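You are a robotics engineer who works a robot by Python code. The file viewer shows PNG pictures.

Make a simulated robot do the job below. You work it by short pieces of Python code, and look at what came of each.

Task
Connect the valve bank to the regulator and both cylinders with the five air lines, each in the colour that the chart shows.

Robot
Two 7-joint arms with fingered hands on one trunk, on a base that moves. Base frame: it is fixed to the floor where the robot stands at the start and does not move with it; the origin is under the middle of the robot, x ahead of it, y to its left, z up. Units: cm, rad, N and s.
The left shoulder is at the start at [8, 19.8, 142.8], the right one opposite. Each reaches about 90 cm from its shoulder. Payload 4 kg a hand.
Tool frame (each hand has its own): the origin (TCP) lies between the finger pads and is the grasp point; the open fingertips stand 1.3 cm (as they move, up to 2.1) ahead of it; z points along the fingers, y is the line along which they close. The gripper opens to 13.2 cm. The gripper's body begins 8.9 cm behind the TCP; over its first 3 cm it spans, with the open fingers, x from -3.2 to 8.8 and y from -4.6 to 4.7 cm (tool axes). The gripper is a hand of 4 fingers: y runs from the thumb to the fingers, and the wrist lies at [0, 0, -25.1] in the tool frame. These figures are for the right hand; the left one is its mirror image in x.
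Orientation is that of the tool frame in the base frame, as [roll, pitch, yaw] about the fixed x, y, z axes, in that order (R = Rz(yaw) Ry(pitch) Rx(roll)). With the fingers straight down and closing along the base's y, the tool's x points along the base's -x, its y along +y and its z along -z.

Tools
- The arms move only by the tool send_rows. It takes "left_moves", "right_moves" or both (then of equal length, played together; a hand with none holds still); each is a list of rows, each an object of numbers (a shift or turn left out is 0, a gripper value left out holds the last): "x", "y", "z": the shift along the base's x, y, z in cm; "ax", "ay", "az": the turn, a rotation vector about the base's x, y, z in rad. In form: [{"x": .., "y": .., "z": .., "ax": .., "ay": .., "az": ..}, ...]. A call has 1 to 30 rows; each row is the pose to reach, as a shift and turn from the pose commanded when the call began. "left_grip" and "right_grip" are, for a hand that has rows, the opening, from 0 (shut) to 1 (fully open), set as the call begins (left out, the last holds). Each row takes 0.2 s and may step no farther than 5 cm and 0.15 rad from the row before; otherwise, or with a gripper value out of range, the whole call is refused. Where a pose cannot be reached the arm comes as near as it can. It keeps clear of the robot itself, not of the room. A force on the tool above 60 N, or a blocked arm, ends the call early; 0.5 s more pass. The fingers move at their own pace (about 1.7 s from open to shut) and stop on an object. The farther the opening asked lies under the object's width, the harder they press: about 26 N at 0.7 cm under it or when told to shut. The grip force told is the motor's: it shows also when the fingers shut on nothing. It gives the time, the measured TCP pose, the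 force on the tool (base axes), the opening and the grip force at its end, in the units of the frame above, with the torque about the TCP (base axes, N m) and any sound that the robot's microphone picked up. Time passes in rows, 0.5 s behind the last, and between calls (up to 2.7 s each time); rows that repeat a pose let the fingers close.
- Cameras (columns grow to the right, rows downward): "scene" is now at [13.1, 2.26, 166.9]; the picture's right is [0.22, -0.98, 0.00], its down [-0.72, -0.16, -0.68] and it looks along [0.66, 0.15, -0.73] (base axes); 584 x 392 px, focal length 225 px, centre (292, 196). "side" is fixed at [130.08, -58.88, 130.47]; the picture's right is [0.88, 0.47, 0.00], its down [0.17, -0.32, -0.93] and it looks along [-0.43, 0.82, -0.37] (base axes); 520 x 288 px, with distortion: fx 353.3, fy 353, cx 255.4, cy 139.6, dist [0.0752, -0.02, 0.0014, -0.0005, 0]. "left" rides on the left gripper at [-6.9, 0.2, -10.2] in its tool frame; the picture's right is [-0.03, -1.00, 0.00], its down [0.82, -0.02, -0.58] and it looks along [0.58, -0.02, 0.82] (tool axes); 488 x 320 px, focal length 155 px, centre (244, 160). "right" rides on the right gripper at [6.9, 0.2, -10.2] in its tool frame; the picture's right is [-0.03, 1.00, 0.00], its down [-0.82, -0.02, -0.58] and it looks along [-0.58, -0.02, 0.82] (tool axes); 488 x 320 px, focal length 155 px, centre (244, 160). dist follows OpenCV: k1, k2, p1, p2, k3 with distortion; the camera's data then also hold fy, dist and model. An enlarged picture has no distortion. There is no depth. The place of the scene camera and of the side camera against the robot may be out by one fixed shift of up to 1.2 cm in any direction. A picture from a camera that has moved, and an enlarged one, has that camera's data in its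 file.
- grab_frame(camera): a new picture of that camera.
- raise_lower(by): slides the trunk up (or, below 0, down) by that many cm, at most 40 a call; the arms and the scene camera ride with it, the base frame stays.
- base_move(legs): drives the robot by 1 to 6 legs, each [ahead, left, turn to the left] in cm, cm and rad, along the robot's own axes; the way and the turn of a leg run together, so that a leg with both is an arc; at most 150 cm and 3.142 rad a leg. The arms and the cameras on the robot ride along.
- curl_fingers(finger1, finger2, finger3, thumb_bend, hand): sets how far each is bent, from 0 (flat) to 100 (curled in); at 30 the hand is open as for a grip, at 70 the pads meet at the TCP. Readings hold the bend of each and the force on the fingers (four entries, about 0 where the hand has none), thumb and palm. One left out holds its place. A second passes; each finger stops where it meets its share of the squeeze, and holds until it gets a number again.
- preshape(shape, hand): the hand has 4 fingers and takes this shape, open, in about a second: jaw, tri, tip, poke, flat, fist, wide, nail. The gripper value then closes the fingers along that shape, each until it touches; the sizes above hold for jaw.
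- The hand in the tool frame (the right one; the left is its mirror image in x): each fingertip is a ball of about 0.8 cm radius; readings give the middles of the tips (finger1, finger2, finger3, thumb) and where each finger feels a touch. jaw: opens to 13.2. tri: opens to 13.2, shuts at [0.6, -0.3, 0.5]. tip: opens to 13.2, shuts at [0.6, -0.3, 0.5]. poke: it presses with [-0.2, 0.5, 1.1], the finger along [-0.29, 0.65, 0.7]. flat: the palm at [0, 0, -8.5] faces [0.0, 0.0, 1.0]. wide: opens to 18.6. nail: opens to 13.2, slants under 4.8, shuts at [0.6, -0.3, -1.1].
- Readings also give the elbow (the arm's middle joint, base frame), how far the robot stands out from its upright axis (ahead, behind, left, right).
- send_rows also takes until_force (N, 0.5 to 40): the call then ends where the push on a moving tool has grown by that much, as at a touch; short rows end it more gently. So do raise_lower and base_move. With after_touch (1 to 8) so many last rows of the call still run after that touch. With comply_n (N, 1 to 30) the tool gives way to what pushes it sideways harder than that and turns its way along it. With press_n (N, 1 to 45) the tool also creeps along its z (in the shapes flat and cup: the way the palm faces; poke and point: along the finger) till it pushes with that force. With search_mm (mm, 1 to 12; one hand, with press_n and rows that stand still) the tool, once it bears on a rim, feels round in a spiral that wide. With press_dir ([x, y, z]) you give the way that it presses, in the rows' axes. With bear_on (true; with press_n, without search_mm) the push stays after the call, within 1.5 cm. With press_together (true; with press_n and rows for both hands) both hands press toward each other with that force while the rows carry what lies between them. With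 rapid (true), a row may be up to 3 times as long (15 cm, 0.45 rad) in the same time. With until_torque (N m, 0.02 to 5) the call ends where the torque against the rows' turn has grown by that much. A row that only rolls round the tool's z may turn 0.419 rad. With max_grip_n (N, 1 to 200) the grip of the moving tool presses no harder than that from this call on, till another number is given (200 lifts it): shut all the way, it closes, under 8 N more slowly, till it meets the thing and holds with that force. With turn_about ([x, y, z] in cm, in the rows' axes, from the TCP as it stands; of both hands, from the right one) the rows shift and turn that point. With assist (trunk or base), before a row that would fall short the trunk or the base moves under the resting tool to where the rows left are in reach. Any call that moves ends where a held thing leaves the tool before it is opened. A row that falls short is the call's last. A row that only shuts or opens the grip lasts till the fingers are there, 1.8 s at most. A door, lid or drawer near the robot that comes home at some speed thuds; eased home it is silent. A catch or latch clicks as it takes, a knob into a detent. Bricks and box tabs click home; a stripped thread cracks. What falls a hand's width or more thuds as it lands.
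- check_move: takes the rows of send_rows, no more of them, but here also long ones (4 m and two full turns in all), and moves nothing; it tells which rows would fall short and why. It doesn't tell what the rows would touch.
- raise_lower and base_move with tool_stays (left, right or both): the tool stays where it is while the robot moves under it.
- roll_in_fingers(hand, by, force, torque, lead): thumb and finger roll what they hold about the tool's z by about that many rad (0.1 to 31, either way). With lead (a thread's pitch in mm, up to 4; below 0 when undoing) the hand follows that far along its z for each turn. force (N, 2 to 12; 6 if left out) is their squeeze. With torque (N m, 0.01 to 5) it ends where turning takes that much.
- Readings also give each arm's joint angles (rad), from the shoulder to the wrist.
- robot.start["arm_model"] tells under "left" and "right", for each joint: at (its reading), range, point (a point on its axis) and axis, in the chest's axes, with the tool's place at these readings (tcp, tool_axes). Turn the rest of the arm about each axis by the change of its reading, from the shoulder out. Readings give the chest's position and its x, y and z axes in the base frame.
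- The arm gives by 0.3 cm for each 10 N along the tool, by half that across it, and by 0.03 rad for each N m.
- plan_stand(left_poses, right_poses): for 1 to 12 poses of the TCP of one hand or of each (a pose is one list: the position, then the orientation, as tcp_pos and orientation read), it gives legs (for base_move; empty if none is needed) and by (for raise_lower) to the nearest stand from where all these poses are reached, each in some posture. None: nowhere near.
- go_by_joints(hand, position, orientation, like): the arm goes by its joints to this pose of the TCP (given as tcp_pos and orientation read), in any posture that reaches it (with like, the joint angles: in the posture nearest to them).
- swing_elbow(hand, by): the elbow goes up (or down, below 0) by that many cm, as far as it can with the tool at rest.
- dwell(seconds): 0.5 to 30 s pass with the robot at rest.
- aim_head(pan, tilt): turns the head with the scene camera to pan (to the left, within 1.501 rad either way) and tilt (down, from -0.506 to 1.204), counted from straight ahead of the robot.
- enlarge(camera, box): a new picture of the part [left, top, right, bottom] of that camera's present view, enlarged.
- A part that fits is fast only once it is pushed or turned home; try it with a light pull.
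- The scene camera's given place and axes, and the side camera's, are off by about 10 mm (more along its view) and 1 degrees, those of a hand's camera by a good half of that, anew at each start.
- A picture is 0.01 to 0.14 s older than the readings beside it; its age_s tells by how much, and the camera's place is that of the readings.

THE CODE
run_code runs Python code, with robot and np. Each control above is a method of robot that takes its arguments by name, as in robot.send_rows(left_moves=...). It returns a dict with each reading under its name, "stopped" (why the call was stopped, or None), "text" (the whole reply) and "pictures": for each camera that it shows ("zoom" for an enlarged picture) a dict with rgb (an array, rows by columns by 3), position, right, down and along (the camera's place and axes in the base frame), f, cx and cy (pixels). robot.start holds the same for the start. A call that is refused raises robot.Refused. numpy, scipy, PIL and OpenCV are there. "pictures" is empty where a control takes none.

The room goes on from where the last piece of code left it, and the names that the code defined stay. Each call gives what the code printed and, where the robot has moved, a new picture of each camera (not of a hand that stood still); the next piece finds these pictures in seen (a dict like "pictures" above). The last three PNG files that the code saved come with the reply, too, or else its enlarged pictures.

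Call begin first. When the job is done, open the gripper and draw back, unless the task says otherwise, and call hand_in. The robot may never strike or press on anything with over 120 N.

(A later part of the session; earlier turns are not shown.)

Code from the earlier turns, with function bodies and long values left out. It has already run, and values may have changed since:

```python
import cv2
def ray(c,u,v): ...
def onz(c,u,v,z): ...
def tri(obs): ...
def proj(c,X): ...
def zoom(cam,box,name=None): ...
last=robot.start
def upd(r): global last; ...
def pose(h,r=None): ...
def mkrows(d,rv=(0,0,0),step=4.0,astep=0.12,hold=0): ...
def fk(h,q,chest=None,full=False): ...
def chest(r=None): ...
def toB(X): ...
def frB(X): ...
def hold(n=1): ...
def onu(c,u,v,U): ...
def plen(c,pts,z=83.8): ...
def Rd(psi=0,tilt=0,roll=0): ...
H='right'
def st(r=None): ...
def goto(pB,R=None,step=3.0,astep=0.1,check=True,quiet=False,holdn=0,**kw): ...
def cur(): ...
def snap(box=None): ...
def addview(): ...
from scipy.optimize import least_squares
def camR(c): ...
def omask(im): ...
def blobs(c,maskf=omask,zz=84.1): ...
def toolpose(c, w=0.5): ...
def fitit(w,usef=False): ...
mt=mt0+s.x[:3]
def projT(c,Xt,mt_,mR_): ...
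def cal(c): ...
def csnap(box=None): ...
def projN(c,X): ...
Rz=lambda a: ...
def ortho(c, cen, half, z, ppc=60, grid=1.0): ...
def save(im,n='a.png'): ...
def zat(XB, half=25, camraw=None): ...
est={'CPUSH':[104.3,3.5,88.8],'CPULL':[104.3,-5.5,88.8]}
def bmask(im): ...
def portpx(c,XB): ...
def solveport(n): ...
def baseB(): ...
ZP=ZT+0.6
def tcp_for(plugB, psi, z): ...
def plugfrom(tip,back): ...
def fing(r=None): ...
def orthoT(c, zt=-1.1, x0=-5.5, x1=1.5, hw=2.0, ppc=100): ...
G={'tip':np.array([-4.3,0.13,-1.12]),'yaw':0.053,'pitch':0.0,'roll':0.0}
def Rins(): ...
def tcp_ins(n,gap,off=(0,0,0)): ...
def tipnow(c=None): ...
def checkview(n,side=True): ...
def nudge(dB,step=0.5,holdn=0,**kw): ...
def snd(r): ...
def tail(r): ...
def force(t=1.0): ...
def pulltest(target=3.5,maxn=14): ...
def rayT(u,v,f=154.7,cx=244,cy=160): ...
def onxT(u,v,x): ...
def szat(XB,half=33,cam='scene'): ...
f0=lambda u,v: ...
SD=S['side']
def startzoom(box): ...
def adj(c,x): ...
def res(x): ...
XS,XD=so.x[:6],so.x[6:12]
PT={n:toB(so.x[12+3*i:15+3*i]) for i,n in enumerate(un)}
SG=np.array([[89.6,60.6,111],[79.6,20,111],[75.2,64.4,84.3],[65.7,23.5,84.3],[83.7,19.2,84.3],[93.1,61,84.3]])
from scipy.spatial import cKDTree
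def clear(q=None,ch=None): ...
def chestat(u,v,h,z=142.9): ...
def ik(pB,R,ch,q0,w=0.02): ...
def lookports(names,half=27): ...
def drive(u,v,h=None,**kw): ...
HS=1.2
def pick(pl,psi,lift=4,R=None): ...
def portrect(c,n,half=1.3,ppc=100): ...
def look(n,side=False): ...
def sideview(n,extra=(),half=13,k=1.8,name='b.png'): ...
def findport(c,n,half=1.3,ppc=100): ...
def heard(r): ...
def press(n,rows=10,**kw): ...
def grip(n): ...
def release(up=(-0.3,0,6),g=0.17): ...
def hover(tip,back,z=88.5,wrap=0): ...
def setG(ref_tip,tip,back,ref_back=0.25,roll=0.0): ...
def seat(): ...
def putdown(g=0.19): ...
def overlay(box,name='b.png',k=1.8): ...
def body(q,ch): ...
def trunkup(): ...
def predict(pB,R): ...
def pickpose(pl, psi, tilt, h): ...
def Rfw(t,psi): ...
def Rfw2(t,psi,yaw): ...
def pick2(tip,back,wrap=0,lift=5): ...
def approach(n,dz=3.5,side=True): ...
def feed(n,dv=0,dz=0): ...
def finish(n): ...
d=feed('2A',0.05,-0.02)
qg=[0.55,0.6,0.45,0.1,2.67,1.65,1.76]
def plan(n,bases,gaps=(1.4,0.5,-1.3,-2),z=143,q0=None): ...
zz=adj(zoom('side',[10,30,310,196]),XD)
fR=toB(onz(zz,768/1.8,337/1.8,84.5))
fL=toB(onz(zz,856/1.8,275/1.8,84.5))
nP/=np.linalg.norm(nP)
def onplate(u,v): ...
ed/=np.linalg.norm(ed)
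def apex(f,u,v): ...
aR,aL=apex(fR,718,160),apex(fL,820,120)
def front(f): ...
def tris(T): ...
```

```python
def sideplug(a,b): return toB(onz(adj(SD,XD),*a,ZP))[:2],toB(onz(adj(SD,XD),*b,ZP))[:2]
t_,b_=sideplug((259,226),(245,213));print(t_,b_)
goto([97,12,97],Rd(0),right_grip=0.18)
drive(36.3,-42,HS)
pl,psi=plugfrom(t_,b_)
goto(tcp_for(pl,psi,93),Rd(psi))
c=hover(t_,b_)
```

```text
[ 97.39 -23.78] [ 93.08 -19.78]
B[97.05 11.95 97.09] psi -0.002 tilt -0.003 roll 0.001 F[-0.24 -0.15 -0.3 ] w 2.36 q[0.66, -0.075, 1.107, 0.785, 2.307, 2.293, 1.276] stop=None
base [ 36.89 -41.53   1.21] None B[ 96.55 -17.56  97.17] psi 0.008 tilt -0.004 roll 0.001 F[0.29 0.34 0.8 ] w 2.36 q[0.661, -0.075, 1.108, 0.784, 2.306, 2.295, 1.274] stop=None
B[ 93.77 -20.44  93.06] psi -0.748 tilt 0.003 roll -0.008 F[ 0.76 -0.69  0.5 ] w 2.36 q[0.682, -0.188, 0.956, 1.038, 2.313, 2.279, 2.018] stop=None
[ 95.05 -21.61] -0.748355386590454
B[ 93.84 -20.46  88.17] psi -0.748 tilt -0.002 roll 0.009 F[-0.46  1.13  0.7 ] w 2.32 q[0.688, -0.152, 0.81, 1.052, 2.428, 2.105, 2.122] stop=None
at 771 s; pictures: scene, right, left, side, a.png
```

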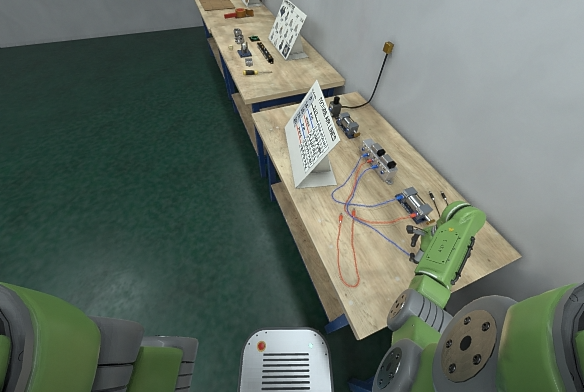

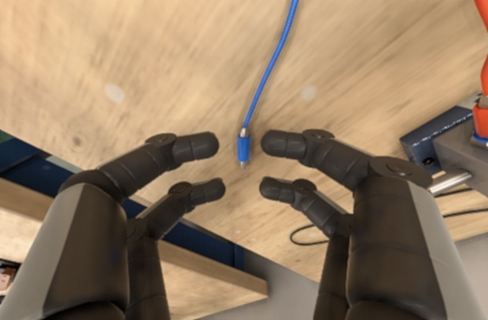

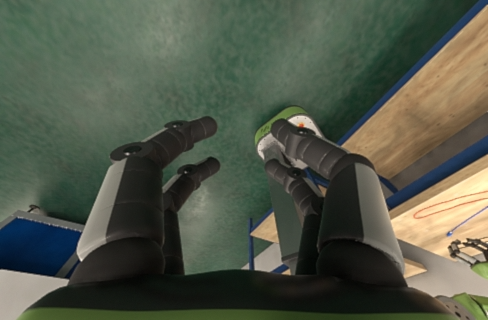

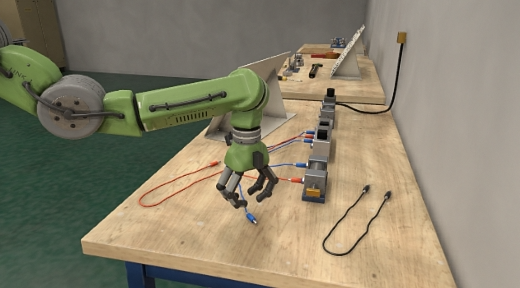

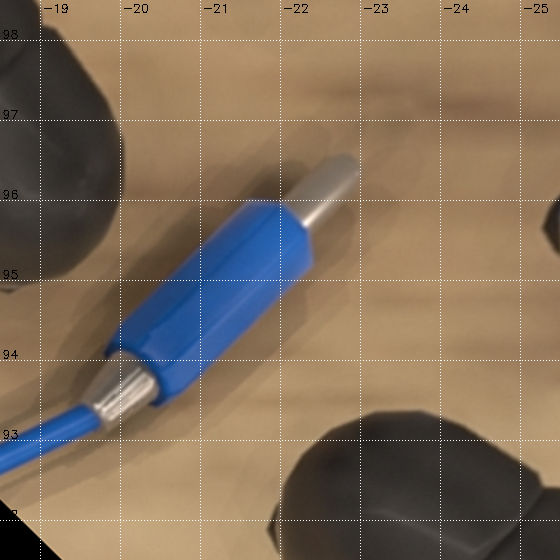

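```python
cg0,cg1=pick2((96.52,-22.95),(93.3,-19.65),lift=3)
drive(26,-48,HS,tool_stays='right')
goto([87,-24,87],Rd(-1.15),step=1.5)
goto([81,-26.5,86.5],Rd(-1.42),step=1.5)
print(fing())
c=putdown()
```

```text
[ 94.68 -21.06] -0.7976674863512461
B[ 93.28 -19.82  83.67] psi -0.799 tilt 0.002 roll -0.002 F[-0.53 -0.08  0.5 ] w 2.38 q[0.665, -0.084, 0.665, 1.011, 2.51, 1.943, 2.281] stop=stopped in row 11 (right hand): the force on the tool changed by as much as was asked; the commanded pose now lies on the row's line, as far along as the tool got
tips[[1.84, 0.62, -1.14], [-1.83, 1.25, -1.07], [-1.77, -1.14, -1.15], [1.86, -0.81, -1.23]] ff[1.9, 3.4, 3.8, 0.0, 0.9, 0.1] gf 4.8 w 0.29 [[1.78, 0.7, -0.24], [-1.96, 0.5, -1.07], [-1.77, -0.65, -1.11], [1.73, -0.79, -0.34]]
B[ 93.15 -19.75  86.59] psi -0.799 tilt 0.002 roll -0.002 F[-0.55 -0.18 -0.2 ] w 0.31 q[0.663, -0.126, 0.744, 1.052, 2.449, 2.056, 2.224] stop=None
tips[[1.83, 0.61, -1.08], [-1.74, 1.16, -1.24], [-1.79, -1.12, -1.06], [1.86, -0.81, -1.23]] ff[0.1, 7.5, 8.2, 0.0, 0.0, 0.1] gf 10.1 w 0.2 [None, [-1.9, 0.59, -1.14], [-1.77, -0.66, -1.11], None]
base [ 25.48 -48.24   1.2 ] None B[ 93.21 -19.96  86.47] psi -0.798 tilt -0.001 roll -0.001 F[-0.68  0.16 -0.5 ] w 0.17 q[0.654, 0.553, 0.332, 0.583, 2.595, 1.768, 2.36] stop=None
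B[ 87.17 -24.08  87.35] psi -1.148 tilt 0.001 roll 0.004 F[-0.29  0.07 -0.8 ] w 0.17 q[0.658, 0.133, 0.59, 0.925, 2.471, 2.016, 2.583] stop=None
B[ 80.86 -26.67  86.47] psi -1.418 tilt -0.001 roll 0.004 F[-0.01  0.41  0.1 ] w 0.2 q[0.635, -0.131, 0.661, 1.166, 2.431, 2.091, 2.836] stop=None
tips[[1.83, 0.61, -1.08], [-1.8, 1.14, -1.22], [-1.79, -1.12, -1.06], [1.86, -0.81, -1.23]] ff[0.0, 7.6, 8.1, 0.0, 0.0, 0.0] gf 9.8 w 0.2
B[ 80.64 -26.69  83.59] psi -1.419 tilt -0.005 roll -0.004 F[-1.18  0.68  1.4 ] w 0.2 q[0.639, -0.105, 0.59, 1.143, 2.489, 1.995, 2.885] stop=stopped in row 7 (right hand): the force on the tool changed by as much as was asked; the commanded pose now lies on the row's line, as far along as the tool got
tips[[1.85, 2.13, -1.06], [-1.85, 2.12, -1.11], [-1.82, -1.96, -1.12], [1.85, -2.14, -1.07]] ff[0.0, 1.5, 0.1, 0.0, 0.0, 0.1] gf 0.1 w 2.53
B[ 80.76 -26.49  88.16] psi -1.416 tilt -0.007 roll -0.003 F[-1.06  0.76  0.2 ] w 2.57 q[0.635, -0.15, 0.703, 1.194, 2.388, 2.175, 2.787] stop=None
at 793 s; pictures: scene, right, left, side, a.png
```

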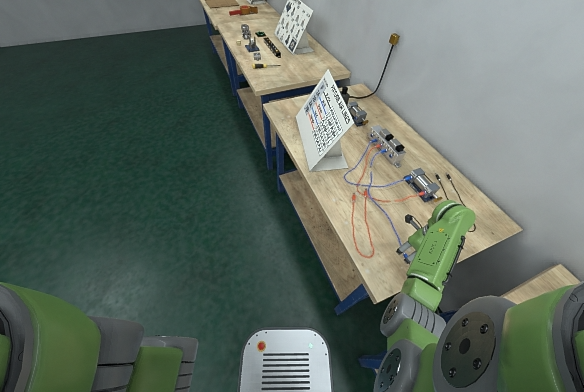

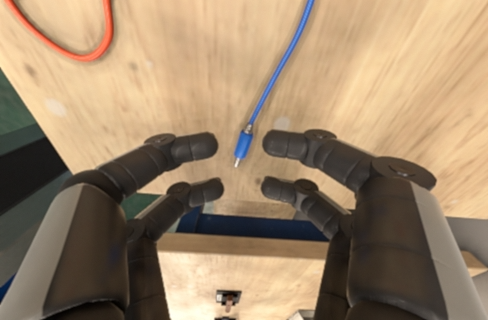

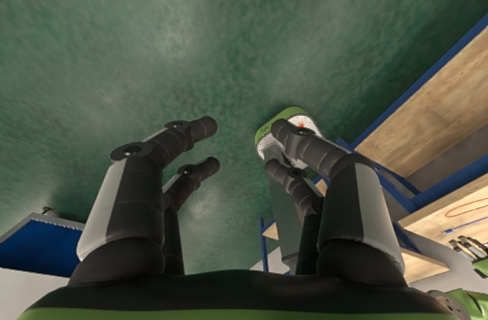

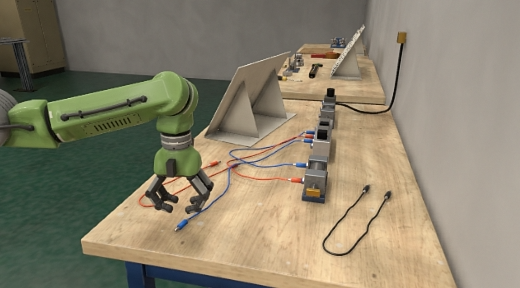

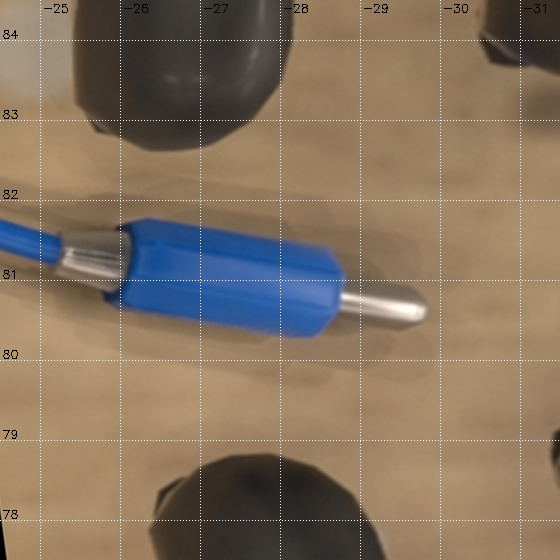

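```python
goto([81,-25.5,91],Rd(0.3))
drive(35,-63,HS,tool_stays='right')
goto([81,-25.5,91],Rd(2.3))
goto([81,-25.5,91],Rd(3.6))
c=hover((80.6,-29.85),(81.35,-25.22),wrap=1)
def pickT(tip,back,tilt=-0.12,lift=5):
    pl,psi=plugfrom(tip,back);pl=pl-0.1*np.array([np.cos(psi),np.sin(psi)])
    pB,R=pickpose(pl,psi,tilt,1.5);goto(pB,R,step=1.5,quiet=True)
    pB,R=pickpose(pl,psi,tilt,-0.45);goto(pB,R,step=0.2,until_force=2)
    r=upd(robot.send_rows(right_moves=hold(8),right_grip=0.0,max_grip_n=5,press_n=2.5,press_dir=[0,0,-1]));print(fing(),r.get('right_touch'))
    c0=csnap([204,150,284,220]);z0=cur()[2]
    nudge([0,0,lift],step=0.8)
    if cur()[2]<z0+lift-1: nudge([0,0,z0+lift-cur()[2]],step=0.8)
    grip(12);print(last.get('right_touch'))
    c1=csnap([204,150,284,220]);save(np.hstack([orthoT(c0,-1.0),orthoT(c1,-1.0)]))
    return c0,c1
```

```text
B[ 80.74 -25.67  91.11] psi 0.299 tilt 0.006 roll -0.002 F[ 0.38 -1.01 -1.3 ] w 2.57 q[0.614, -0.236, 0.949, 1.035, 2.382, 2.168, 1.094] stop=None
base [ 35.15 -63.03   1.2 ] None B[ 80.76 -25.42  91.01] psi 0.298 tilt 0.006 roll -0.006 F[-0.53 -0.49  0.2 ] w 2.57 q[0.211, -0.04, 0.805, 0.979, 2.381, 2.162, 1.513] stop=None
B[ 81.06 -25.65  91.09] psi 2.302 tilt -0.000 roll 0.003 F[-0.53 -0.08  0.4 ] w 2.57 q[0.222, -0.106, 1.005, 0.777, 2.443, 2.065, -0.447] stop=None
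B[ 80.88 -25.19  90.99] psi -2.687 tilt 0.002 roll 0.004 F[-0.64  0.35  0.1 ] w 2.57 q[0.216, -0.129, 1.121, 0.618, 2.496, 1.969, -1.684] stop=None
[ 81.01 -27.29] 4.551796878514949
B[ 81.24 -25.83  88.48] psi -1.728 tilt 0.002 roll -0.003 F[-0.68 -1.18 -0.3 ] w 2.57 q[0.23, -0.12, 1.129, 0.508, 2.562, 1.841, -2.594] stop=None
at 812 s; pictures: scene, right, left, side, a.png
```

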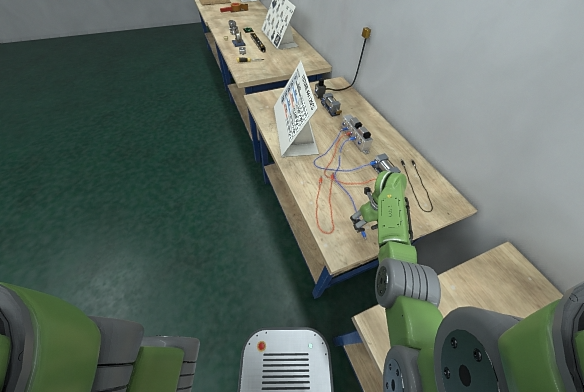

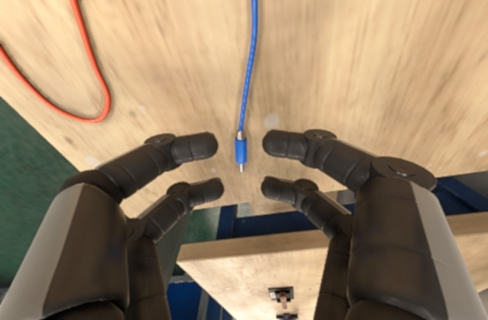

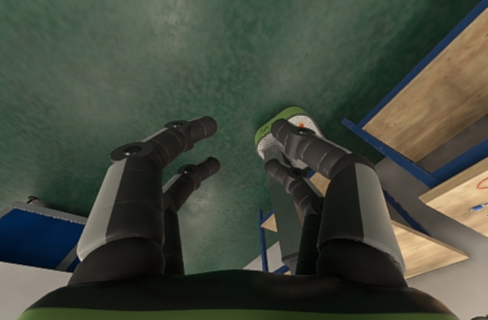

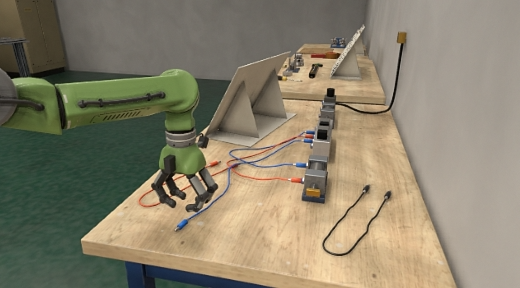

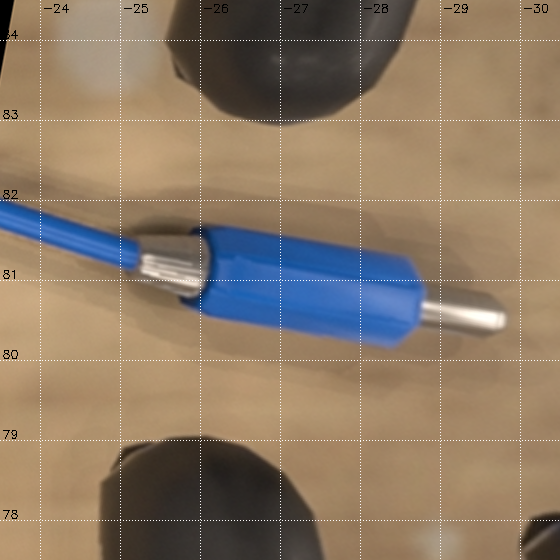

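```python
cg0,cg1=pickT((80.5,-29.85),(81.3,-25.22))
TL=-0.12
goto([78,-20,91],Rd(3.6,TL),step=2)
drive(30,-50,HS,tool_stays='right')
goto([76,-11,94],Rd(2.6,TL),step=2)
drive(33.5,-38,HS)
goto([81,2,97],Rd(1.7,TL),step=2);print(clear())
drive(36.3,-27,HS,tool_stays='right')
goto([92,11,100],Rd(0.9,TL),step=2);print(clear(),fing())
```

```text
B[ 81.4  -25.21  84.03] psi -1.743 tilt -0.120 roll -0.001 F[-1.    0.54  0.6 ] w 2.59 q[0.251, -0.157, 1.005, 0.593, 2.724, 1.59, -2.501] stop=stopped in row 10 (right hand): the force on the tool changed by as much as was asked; the commanded pose now lies on the row's line, as far along as the tool got
tips[[1.84, 0.48, -1.04], [-1.83, 1.14, -1.17], [-1.82, -1.2, -1.23], [1.75, -0.74, -0.96]] ff[0.1, 4.6, 6.2, 0.0, 0.0, 0.0] gf 4.9 w 0.06 [None, [-1.9, 0.59, -1.14], [-1.87, -0.76, -0.83], None]
B[ 81.45 -24.99  88.81] psi -1.743 tilt -0.121 roll -0.001 F[ 1.19 -0.17 -0.5 ] w 0.03 q[0.253, -0.229, 1.147, 0.642, 2.658, 1.745, -2.562] stop=None
tips[[1.79, 0.22, -1.03], [-1.77, 1.08, -1.2], [-1.82, -1.08, -1.21], [1.85, -0.66, -1.1]] ff[0.0, 9.7, 9.7, 0.0, 0.0, 0.1] gf 12.1 w 0.02
[None, [-1.93, 0.61, -1.29], [-1.83, -0.56, -1.16], None]
B[ 77.84 -20.14  91.14] psi -2.685 tilt -0.123 roll 0.002 F[ 0.34  0.13 -0.3 ] w 0.02 q[0.063, -0.091, 1.035, 0.689, 2.475, 1.862, -1.482] stop=None
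base [ 30.24 -49.9    1.2 ] None B[ 78.08 -20.2   91.11] psi -2.689 tilt -0.121 roll -0.002 F[ 0.07  0.29 -0.4 ] w 0.02 q[0.339, -0.492, 1.23, 0.932, 2.491, 1.892, -1.773] stop=None
B[ 75.9  -10.98  93.88] psi 2.600 tilt -0.126 roll 0.003 F[-0.39  0.09 -0.1 ] w 0.02 q[0.126, -0.047, 1.012, 0.75, 2.276, 2.136, -0.709] stop=None
base [ 33.63 -37.99   1.2 ] None B[79.17  1.44 93.9 ] psi 2.606 tilt -0.127 roll 0.006 F[0.26 0.25 0.2 ] w 0.02 q[0.127, -0.051, 1.016, 0.754, 2.276, 2.138, -0.714] stop=None
B[80.73  1.83 97.01] psi 1.695 tilt -0.126 roll -0.008 F[-0.33 -0.54 -0.4 ] w 0.02 q[0.178, 0.15, 0.892, 0.73, 2.168, 2.372, -0.007] stop=None
(11.4, 'palm')
base [ 36.49 -27.21   1.2 ] None B[80.92  1.99 96.98] psi 1.700 tilt -0.115 roll -0.004 F[-0.07 -0.29 -0.4 ] w 0.02 q[0.251, -0.387, 1.213, 1.023, 2.07, 2.501, -0.195] stop=None
B[ 92.27  10.89 100.07] psi 0.898 tilt -0.124 roll 0.004 F[-0.16 -0.68 -0.5 ] w 0.02 q[0.365, 0.424, 0.661, 0.717, 2.157, 2.494, 0.524] stop=None
(10.3, 'palm') tips[[1.79, 0.22, -1.03], [-1.77, 1.08, -1.2], [-1.82, -1.08, -1.21], [1.85, -0.66, -1.1]] ff[0.0, 9.7, 9.6, 0.0, 0.1, 0.1] gf 12.0 w 0.02
at 843 s; pictures: scene, right, left, side, a.png
```

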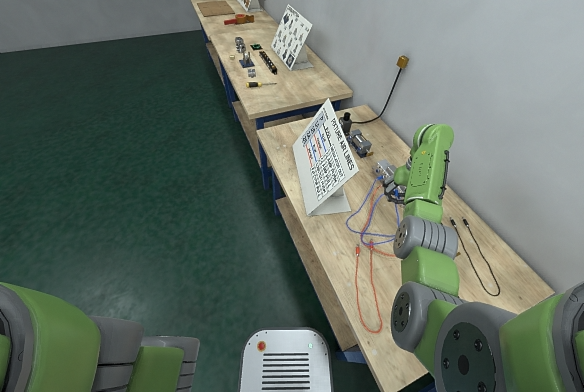

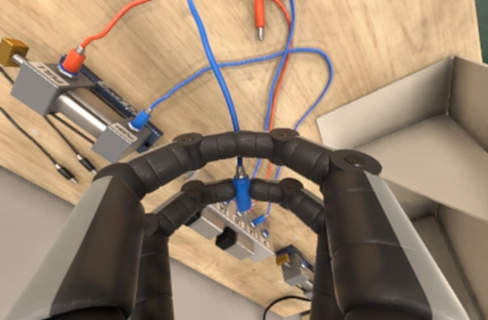

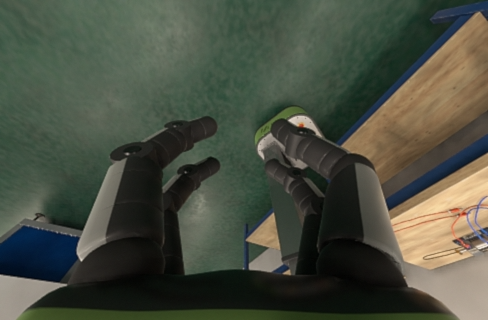

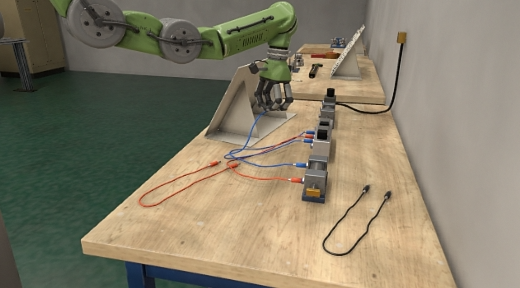

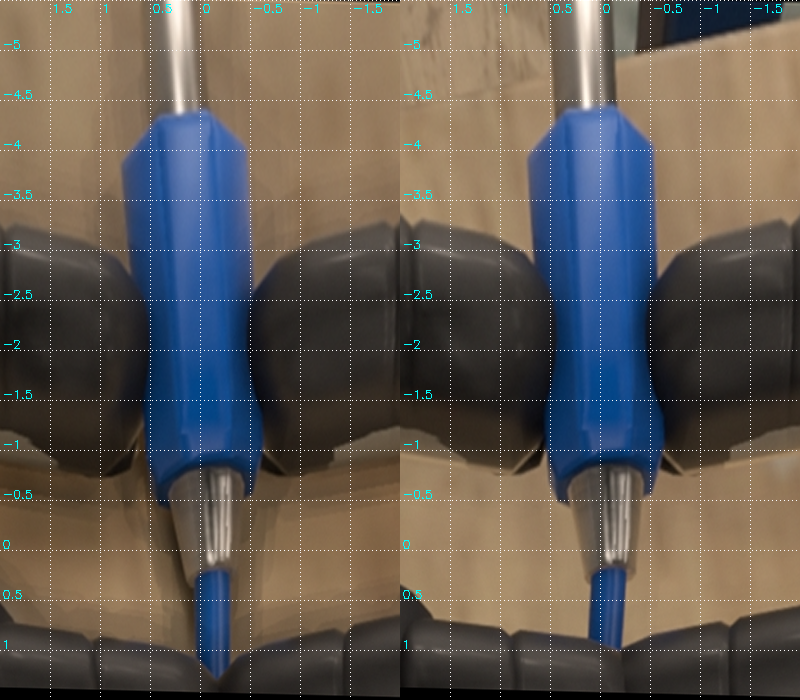

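```python
drive(36.5,-12,HS,tool_stays='right');print(clear())
goto([101,22,102],Rd(0.3,TL),step=2,until_force=4);print(clear())
upd(robot.swing_elbow(hand=H,by=5));print(clear())
# clearance along the ride
q=last[H+'_joint angles'];b=baseB()
print([clear(q,chestat(b[0],b[1]+dv,b[2],last['chest position'][2])) for dv in (0,8,16,24,30,35)])
c1=csnap([199,150,289,235]);save(orthoT(c1,-1.0,x0=-6.5))
```

```text
base [ 36.74 -11.94   1.2 ] None B[ 92.22  10.81 100.16] psi 0.903 tilt -0.122 roll 0.003 F[ 0.   0.  -0.1] w 0.02 q[0.607, -0.14, 1.15, 0.876, 1.976, 2.677, 0.12] stop=None
(10.5, 'palm')
B[101.13  21.97 101.91] psi 0.305 tilt -0.121 roll 0.005 F[ 0.47  0.71 -0.2 ] w 0.02 q[0.565, 0.665, 0.422, 0.696, 2.253, 2.436, 0.981] stop=None
(12.4, 'elbow')
(13.6, 'cam')
[(13.7, 'cam'), (11.8, 'cam'), (9.9, 'cam'), (8.1, 'cam'), (6.6, 'cam'), (5.5, 'cam')]
at 854 s; pictures: scene, right, left, side, a.png
```

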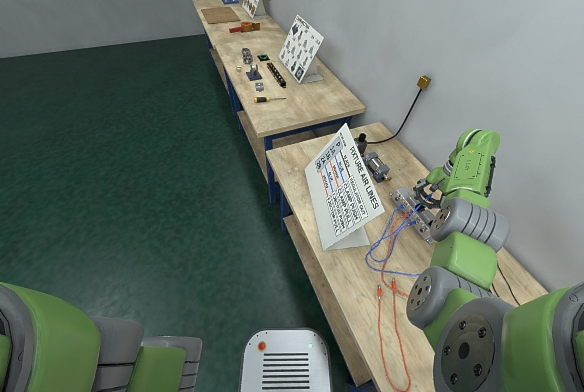

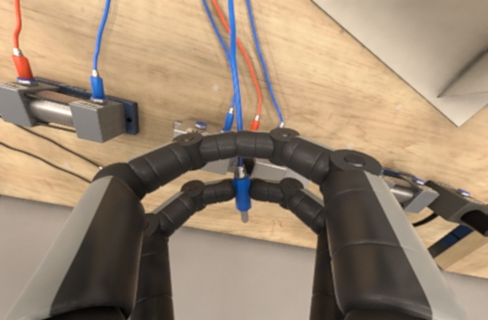

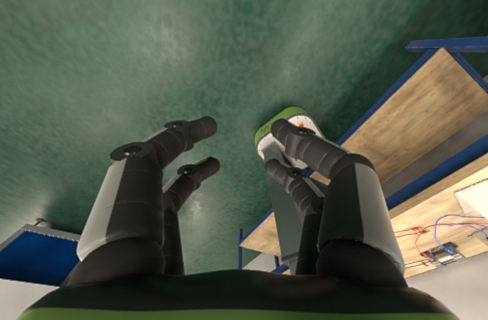

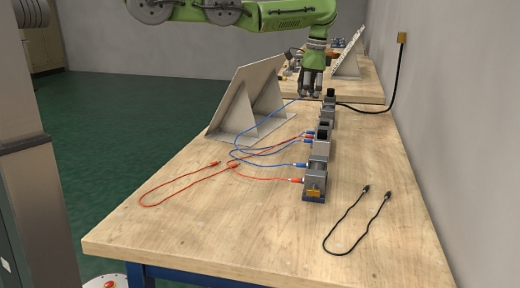

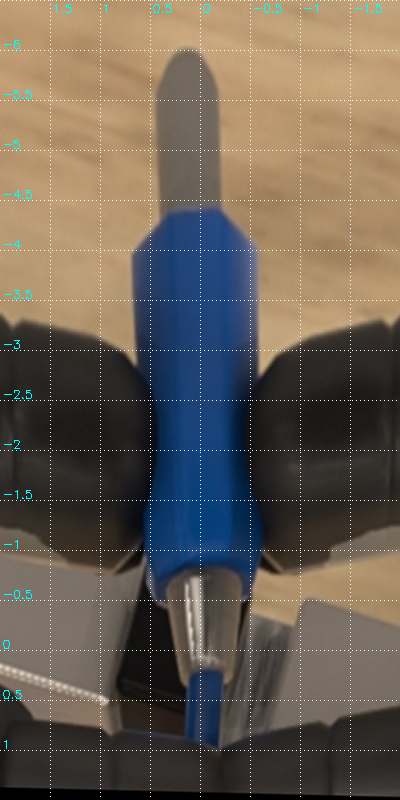

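```python
def setG2(tip,back,zp=-1.0,roll=0.0):
    cx,cz=mt[0],mt[2]
    def geo(x):
        s_,th=x;d=np.array([-np.cos(th),-np.sin(th)]);P=np.array([-1.83,zp])
        return P+d*s_,P+d*(s_-4.52),d
    def f(x):
        T,B,d=geo(x);C=T-0.3*d
        r_=np.array([tip[0]-cx,-1-cz]);r_/=np.linalg.norm(r_);n_=np.array([-r_[1],r_[0]])
        if n_[0]>0:n_=-n_
        return [(C-np.array([cx,cz]))@n_+0.3,cx+(B[0]-cx)*(-1-cz)/(B[1]-cz)-back[0]]
    x=least_squares(f,[2.5,0]).x;T,B,d=geo(x)
    yt=mt[1]+(tip[1]-mt[1])*(T[1]-cz)/(-1-cz);yb=mt[1]+(back[1]-mt[1])*(B[1]-cz)/(-1-cz)
    G.update(tip=np.array([T[0],yt,T[1]]),yaw=float((yt-yb)/4.52),pitch=float(x[1]),roll=roll);print(G,'s',x[0])
setG2((-4.43,0.19),(0.25,-0.11),-0.92)
setG2((-4.68,0.13),(0.27,-0.13),-1.0)
setG2((-4.28,0.07),(0.02,-0.1),-0.78)
setG2((-6.02,0.12),(0.2,-0.04),-1.08)
plan('EPUSH',[(36.8,v_,HS) for v_ in (28,30,32,34,36)])
```

```text
{'tip': array([-4.33,  0.19, -0.92]), 'yaw': 0.06705774554714869, 'pitch': 0.0001247614575142346, 'roll': 0.0} s 2.501256519445889
{'tip': array([-4.32,  0.13, -1.12]), 'yaw': 0.059253656333923266, 'pitch': 0.047685002628750514, 'roll': 0.0} s 2.4912597816524733
{'tip': array([-4.58,  0.06, -0.61]), 'yaw': 0.03633090293105311, 'pitch': -0.06238901714160247, 'roll': 0.0} s 2.753676283215781
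{'tip': array([-4.46,  0.14, -1.91]), 'yaw': 0.044296301850772025, 'pitch': 0.30710394728727347, 'roll': 0.0} s 2.756296482302763
EPUSH (36.8, 28, 1.2) [(0.0, (3.7, 'elbow')), (0.01, (4.3, 'elbow')), (0.62, (4.8, 'elbow')), (0.96, (5.0, 'elbow'))] [ 0.68  1.07 -0.21  0.33  2.78  1.7   1.57]
EPUSH (36.8, 30, 1.2) [(0.0, (3.1, 'elbow')), (0.0, (3.7, 'elbow')), (0.09, (4.7, 'elbow')), (0.43, (4.9, 'elbow'))] [ 0.71  1.06 -0.21  0.33  2.76  1.72  1.53]
EPUSH (36.8, 32, 1.2) [(0.0, (2.4, 'elbow')), (0.0, (3.0, 'elbow')), (0.01, (4.3, 'elbow')), (0.01, (4.9, 'elbow'))] [ 0.75  0.97 -0.03  0.24  2.75  1.74  1.49]
EPUSH (36.8, 34, 1.2) [(0.0, (1.8, 'elbow')), (0.0, (2.3, 'elbow')), (0.0, (3.7, 'elbow')), (0.0, (4.3, 'elbow'))] [0.78 0.8  0.24 0.15 2.72 1.77 1.45]
EPUSH (36.8, 36, 1.2) [(0.0, (1.2, 'fore')), (0.0, (1.7, 'elbow')), (0.0, (3.0, 'elbow')), (0.0, (3.6, 'elbow'))] [0.81 0.7  0.38 0.15 2.69 1.81 1.4 ]
at 854 s; pictures: none, as the robot has not moved
```

```python
goto([100.5,22,100],Rd(0.0,-0.2),step=1.5,until_force=4);print(clear())
r=drive(36.3,10,HS,until_force=3);print(clear())
if not r['stopped']:
    r=drive(36.5,22,HS,until_force=3);print(clear())
if not r['stopped']:
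    r=drive(36.8,31,HS,tool_stays='right');print(clear())
print(fing())
```

```text
B[100.41  22.07  99.96] psi -0.003 tilt -0.198 roll -0.007 F[ 0.2  -0.46  0.7 ] w 0.02 q[0.588, 0.672, 0.559, 0.351, 2.496, 2.169, 1.442] stop=None
(12.8, 'cam')
base [35.91  9.67  1.2 ] None B[99.98 43.58 99.93] psi -0.004 tilt -0.198 roll -0.007 F[ 0.69  0.76 -1.6 ] w 0.02 q[0.588, 0.672, 0.559, 0.351, 2.496, 2.169, 1.44] stop=None
(7.2, 'cam')
base [36.77 22.33  1.2 ] None B[100.55  55.99  99.86] psi -0.007 tilt -0.199 roll -0.008 F[ 0.02  0.51 -0.3 ] w 0.02 q[0.588, 0.674, 0.557, 0.351, 2.496, 2.169, 1.442] stop=None
(4.9, 'cam')
base [36.66 30.56  1.2 ] None B[100.28  55.67 100.25] psi -0.006 tilt -0.197 roll -0.004 F[-0.47 -0.71 -0.4 ] w 0.02 q[0.719, 0.347, 0.901, 0.419, 2.37, 2.332, 1.211] stop=None
(4.6, 'cam')
tips[[1.79, 0.22, -1.03], [-1.77, 1.08, -1.2], [-1.82, -1.08, -1.21], [1.85, -0.66, -1.1]] ff[0.0, 9.7, 9.7, 0.0, 0.0, 0.0] gf 12.0 w 0.02
at 873 s; pictures: scene, right, left, side
```

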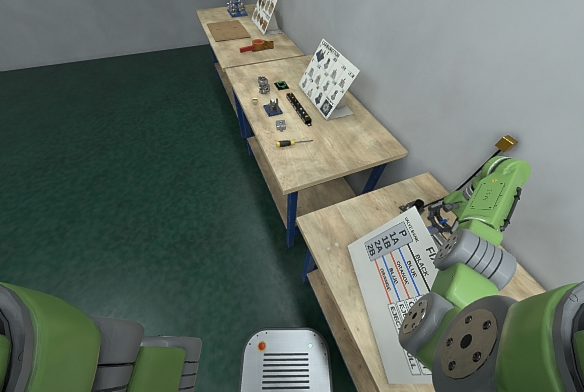

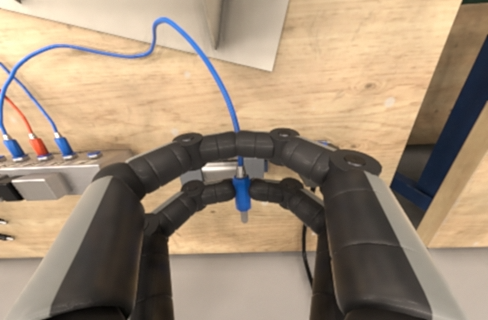

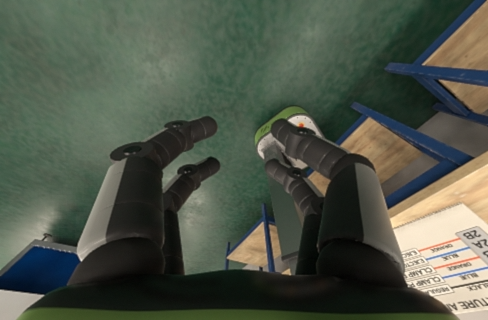

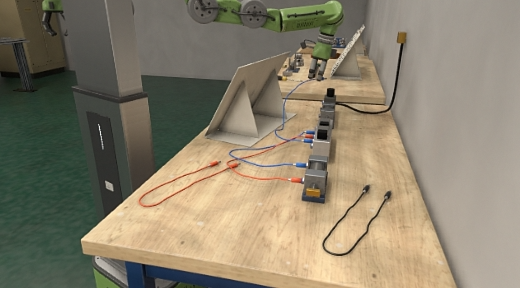

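```python
def safegoto(pB,R,minc=1.5,**kw):
    c_,e_=predict(pB,R)
    if c_[0]<minc: raise Exception(f'too near {c_}')
    r=goto(pB,R,**kw);cl=clear()
    if cl[0]<c_[0]-0.5 or cl[0]<3: upd(robot.swing_elbow(hand=H,by=3));cl=(cl,clear())
    print('   clear',c_,cl,last['chest position'][2]);return r
safegoto(tcp_ins('EPUSH',1.6,(0,0,8)),Rins(),step=1)
safegoto(tcp_ins('EPUSH',1.6,(0,0,4)),Rins(),step=1,until_force=3)
safegoto(tcp_ins('EPUSH',1.6,(0,0,1.5)),Rins(),step=0.6,until_force=3)
upd(robot.dwell(seconds=0.5))
c=csnap([154,140,334,258]);save(cv2.resize(c['rgb'][::-1,::-1],None,fx=1.6,fy=1.6))
c1=csnap([199,150,289,235]);save(orthoT(c1,-1.0,x0=-6.5),'c.png')
zz,J=sideview('EPUSH',[(tipnow(),(255,255,0)),(est['EPULL'],(0,255,0)),(est['REG'],(0,255,0))],half=18)
```

```text
B[97.51 56.85 95.79] psi -0.034 tilt -0.312 roll -0.003 F[ 0.5  -0.94  0.3 ] w 0.02 q[0.705, 0.405, 0.731, 0.41, 2.47, 2.285, 1.288] stop=None
   clear (3.7, 'cam') (3.7, 'cam') 143.3
B[97.54 56.91 91.49] psi -0.034 tilt -0.303 roll -0.001 F[-0.61  0.04  0.7 ] w 0.02 q[0.703, 0.456, 0.564, 0.44, 2.562, 2.129, 1.372] stop=None
   clear (2.9, 'elbow') ((2.1, 'elbow'), (4.3, 'elbow')) 143.31
B[97.36 56.95 88.82] psi -0.035 tilt -0.303 roll -0.001 F[-0.35 -1.05 -0.1 ] w 0.02 q[0.703, 0.494, 0.621, 0.223, 2.66, 1.95, 1.452] stop=None
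   clear (3.4, 'fore') ((2.0, 'elbow'), (3.1, 'elbow')) 143.2
port px [543.84 260.5 ] px per cm u,v,z [[35.4, 2.5], [2.9, -9.8], [2.4, -33.6]]
at 881 s; pictures: scene, right, side, a.png, c.png, b.png
```

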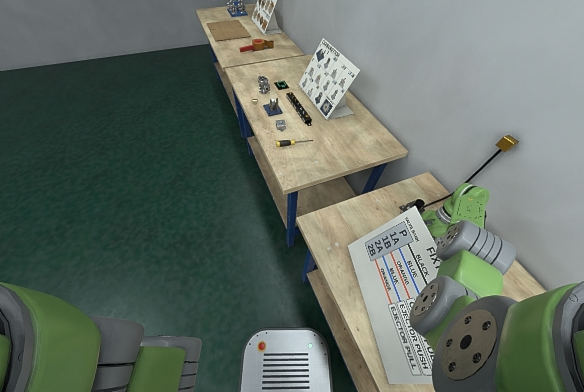

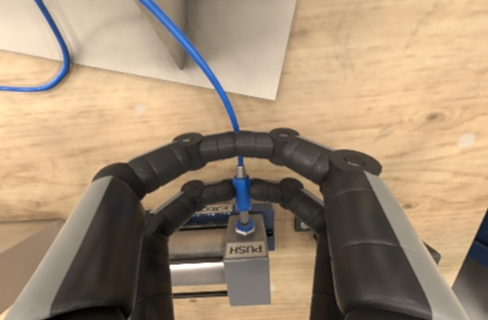

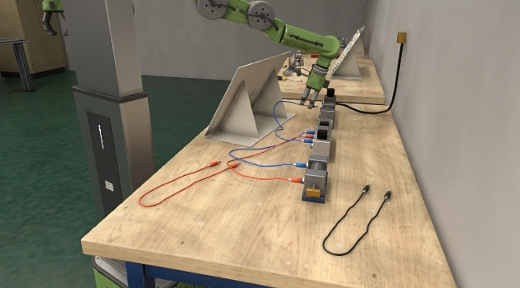

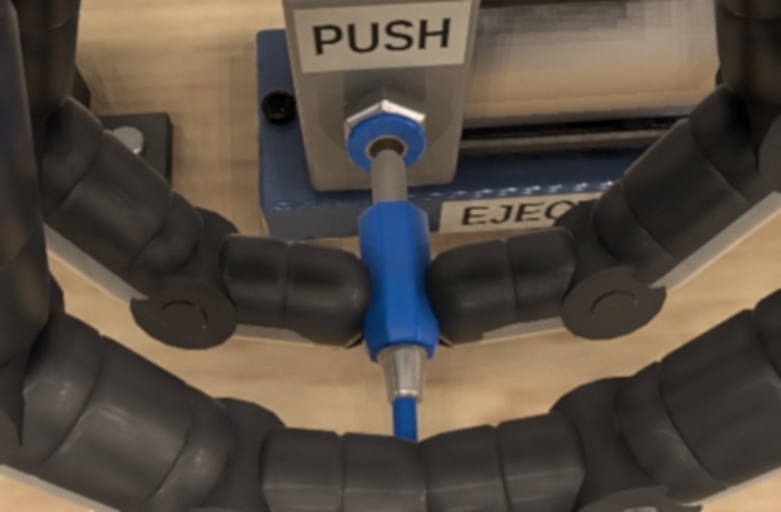

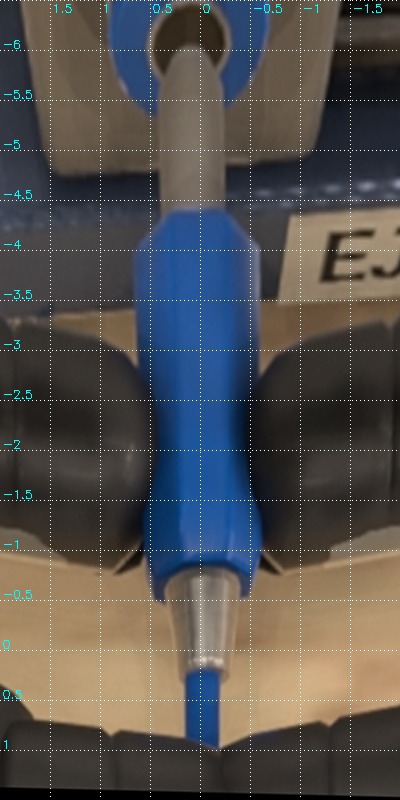

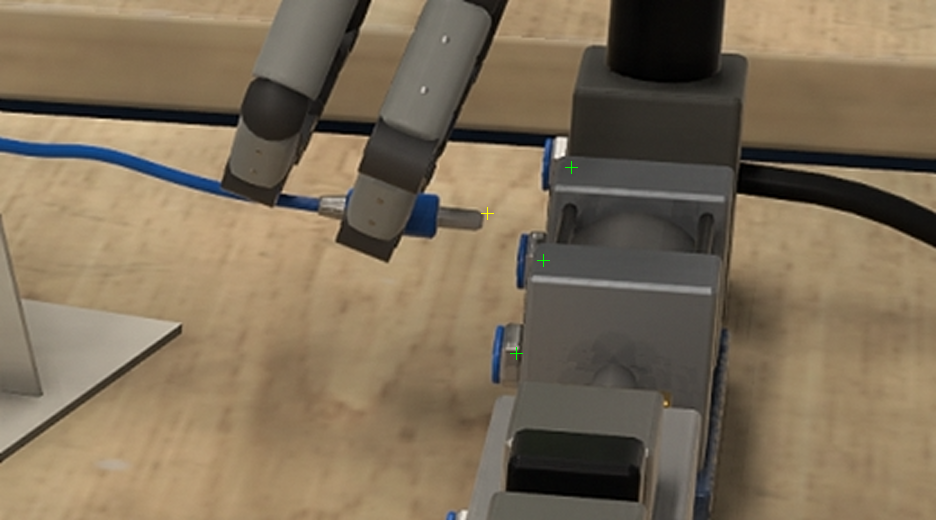

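```python
est['EPUSH'][0]=103.27;est['EPULL'][0]=103.38;est['REG'][0]=103.12
PSI0=0.014;Udir=frB([np.cos(PSI0),np.sin(PSI0),0])
P,q_,_=findport(c,'EPUSH');print(P,q_);est['EPUSH'][1]=P[1]
setG2((-6.06,0.08),(0.2,-0.04),-1.0);G['tip']+=np.array([0.0,0,0.08])
safegoto(tcp_ins('EPUSH',1.1),Rins(),step=0.3,until_force=3)
nudge([0.5,0,0],step=0.15,until_force=3)
e=look('EPUSH');zz,J=sideview('EPUSH',[(tipnow(),(255,255,0))],half=13)
```

```text
[103.27  56.79  88.14] 0.8384078145027161
{'tip': array([-4.5 ,  0.11, -1.91]), 'yaw': 0.0374065058554373, 'pitch': 0.32957287130220175, 'roll': 0.0} s 2.8216738301293045
B[97.38 56.76 87.82] psi -0.026 tilt -0.330 roll -0.001 F[ 0.71 -0.47  0.2 ] w 0.02 q[0.71, 0.579, 0.529, 0.173, 2.688, 1.909, 1.449] stop=None
   clear (3.0, 'elbow') ((1.9, 'elbow'), (3.1, 'elbow')) 142.84
B[98.01 56.81 87.69] psi -0.026 tilt -0.332 roll -0.002 F[ 0.55 -0.74 -0.2 ] w 0.02 q[0.714, 0.634, 0.469, 0.157, 2.7, 1.883, 1.456] stop=None
port seen [103.27  56.76  88.14] q 0.89 tip [102.82  56.75  87.97] gap 0.45 err v -0.02 z -0.18 (2.4, 'elbow')
port px [570.6  258.03] px per cm u,v,z [[48.8, 3.4], [4.2, -13.4], [3.2, -46.4]]
at 885 s; pictures: scene, right, side, a.png, b.png
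```

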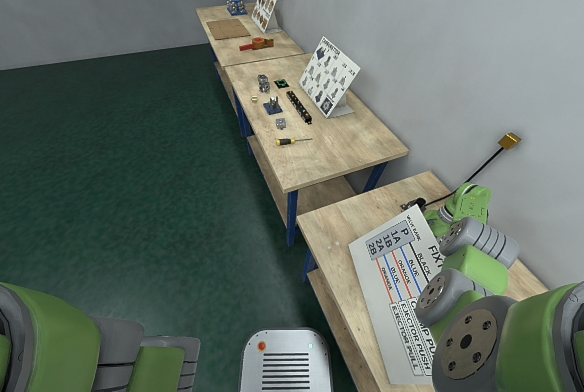

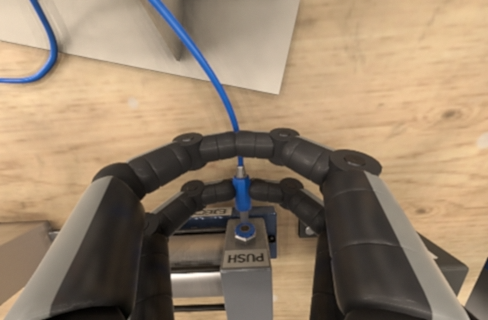

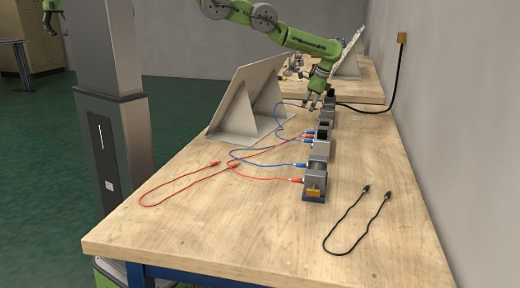

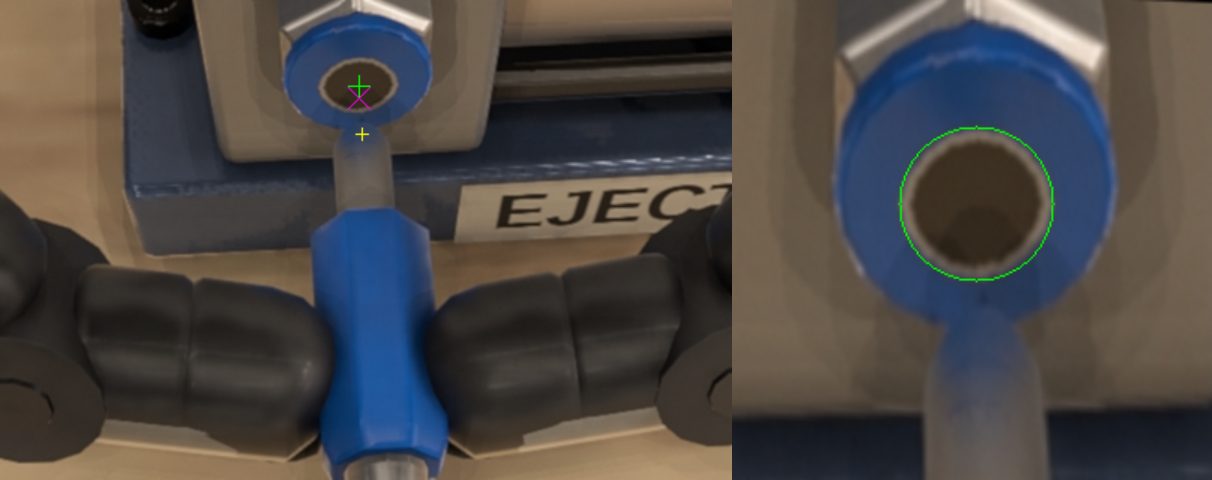

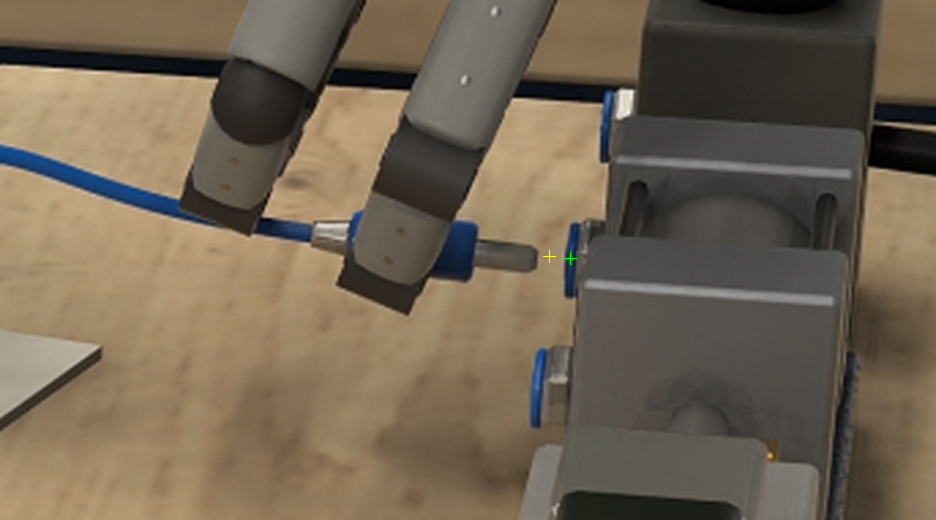

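```python
G['tip']+=np.array([0.19,0,-0.12])
nudge([0.5,0.03,0.0],step=0.12,until_force=3)
e=look('EPUSH');zz,J=sideview('EPUSH',[(tipnow(),(255,255,0))],half=13)
```

```text
B[98.46 56.71 87.51] psi -0.026 tilt -0.332 roll -0.002 F[0.79 0.33 0.3 ] w 0.02 q[0.719, 0.634, 0.44, 0.234, 2.665, 1.95, 1.424] stop=None
port seen [103.27  56.77  88.02] q 0.85 tip [103.11  56.73  88.04] gap 0.16 err v -0.05 z 0.03 (1.7, 'elbow')
port px [570.6  258.03] px per cm u,v,z [[48.8, 3.4], [4.2, -13.4], [3.2, -46.4]]
at 887 s; pictures: scene, right, side, a.png, b.png
```

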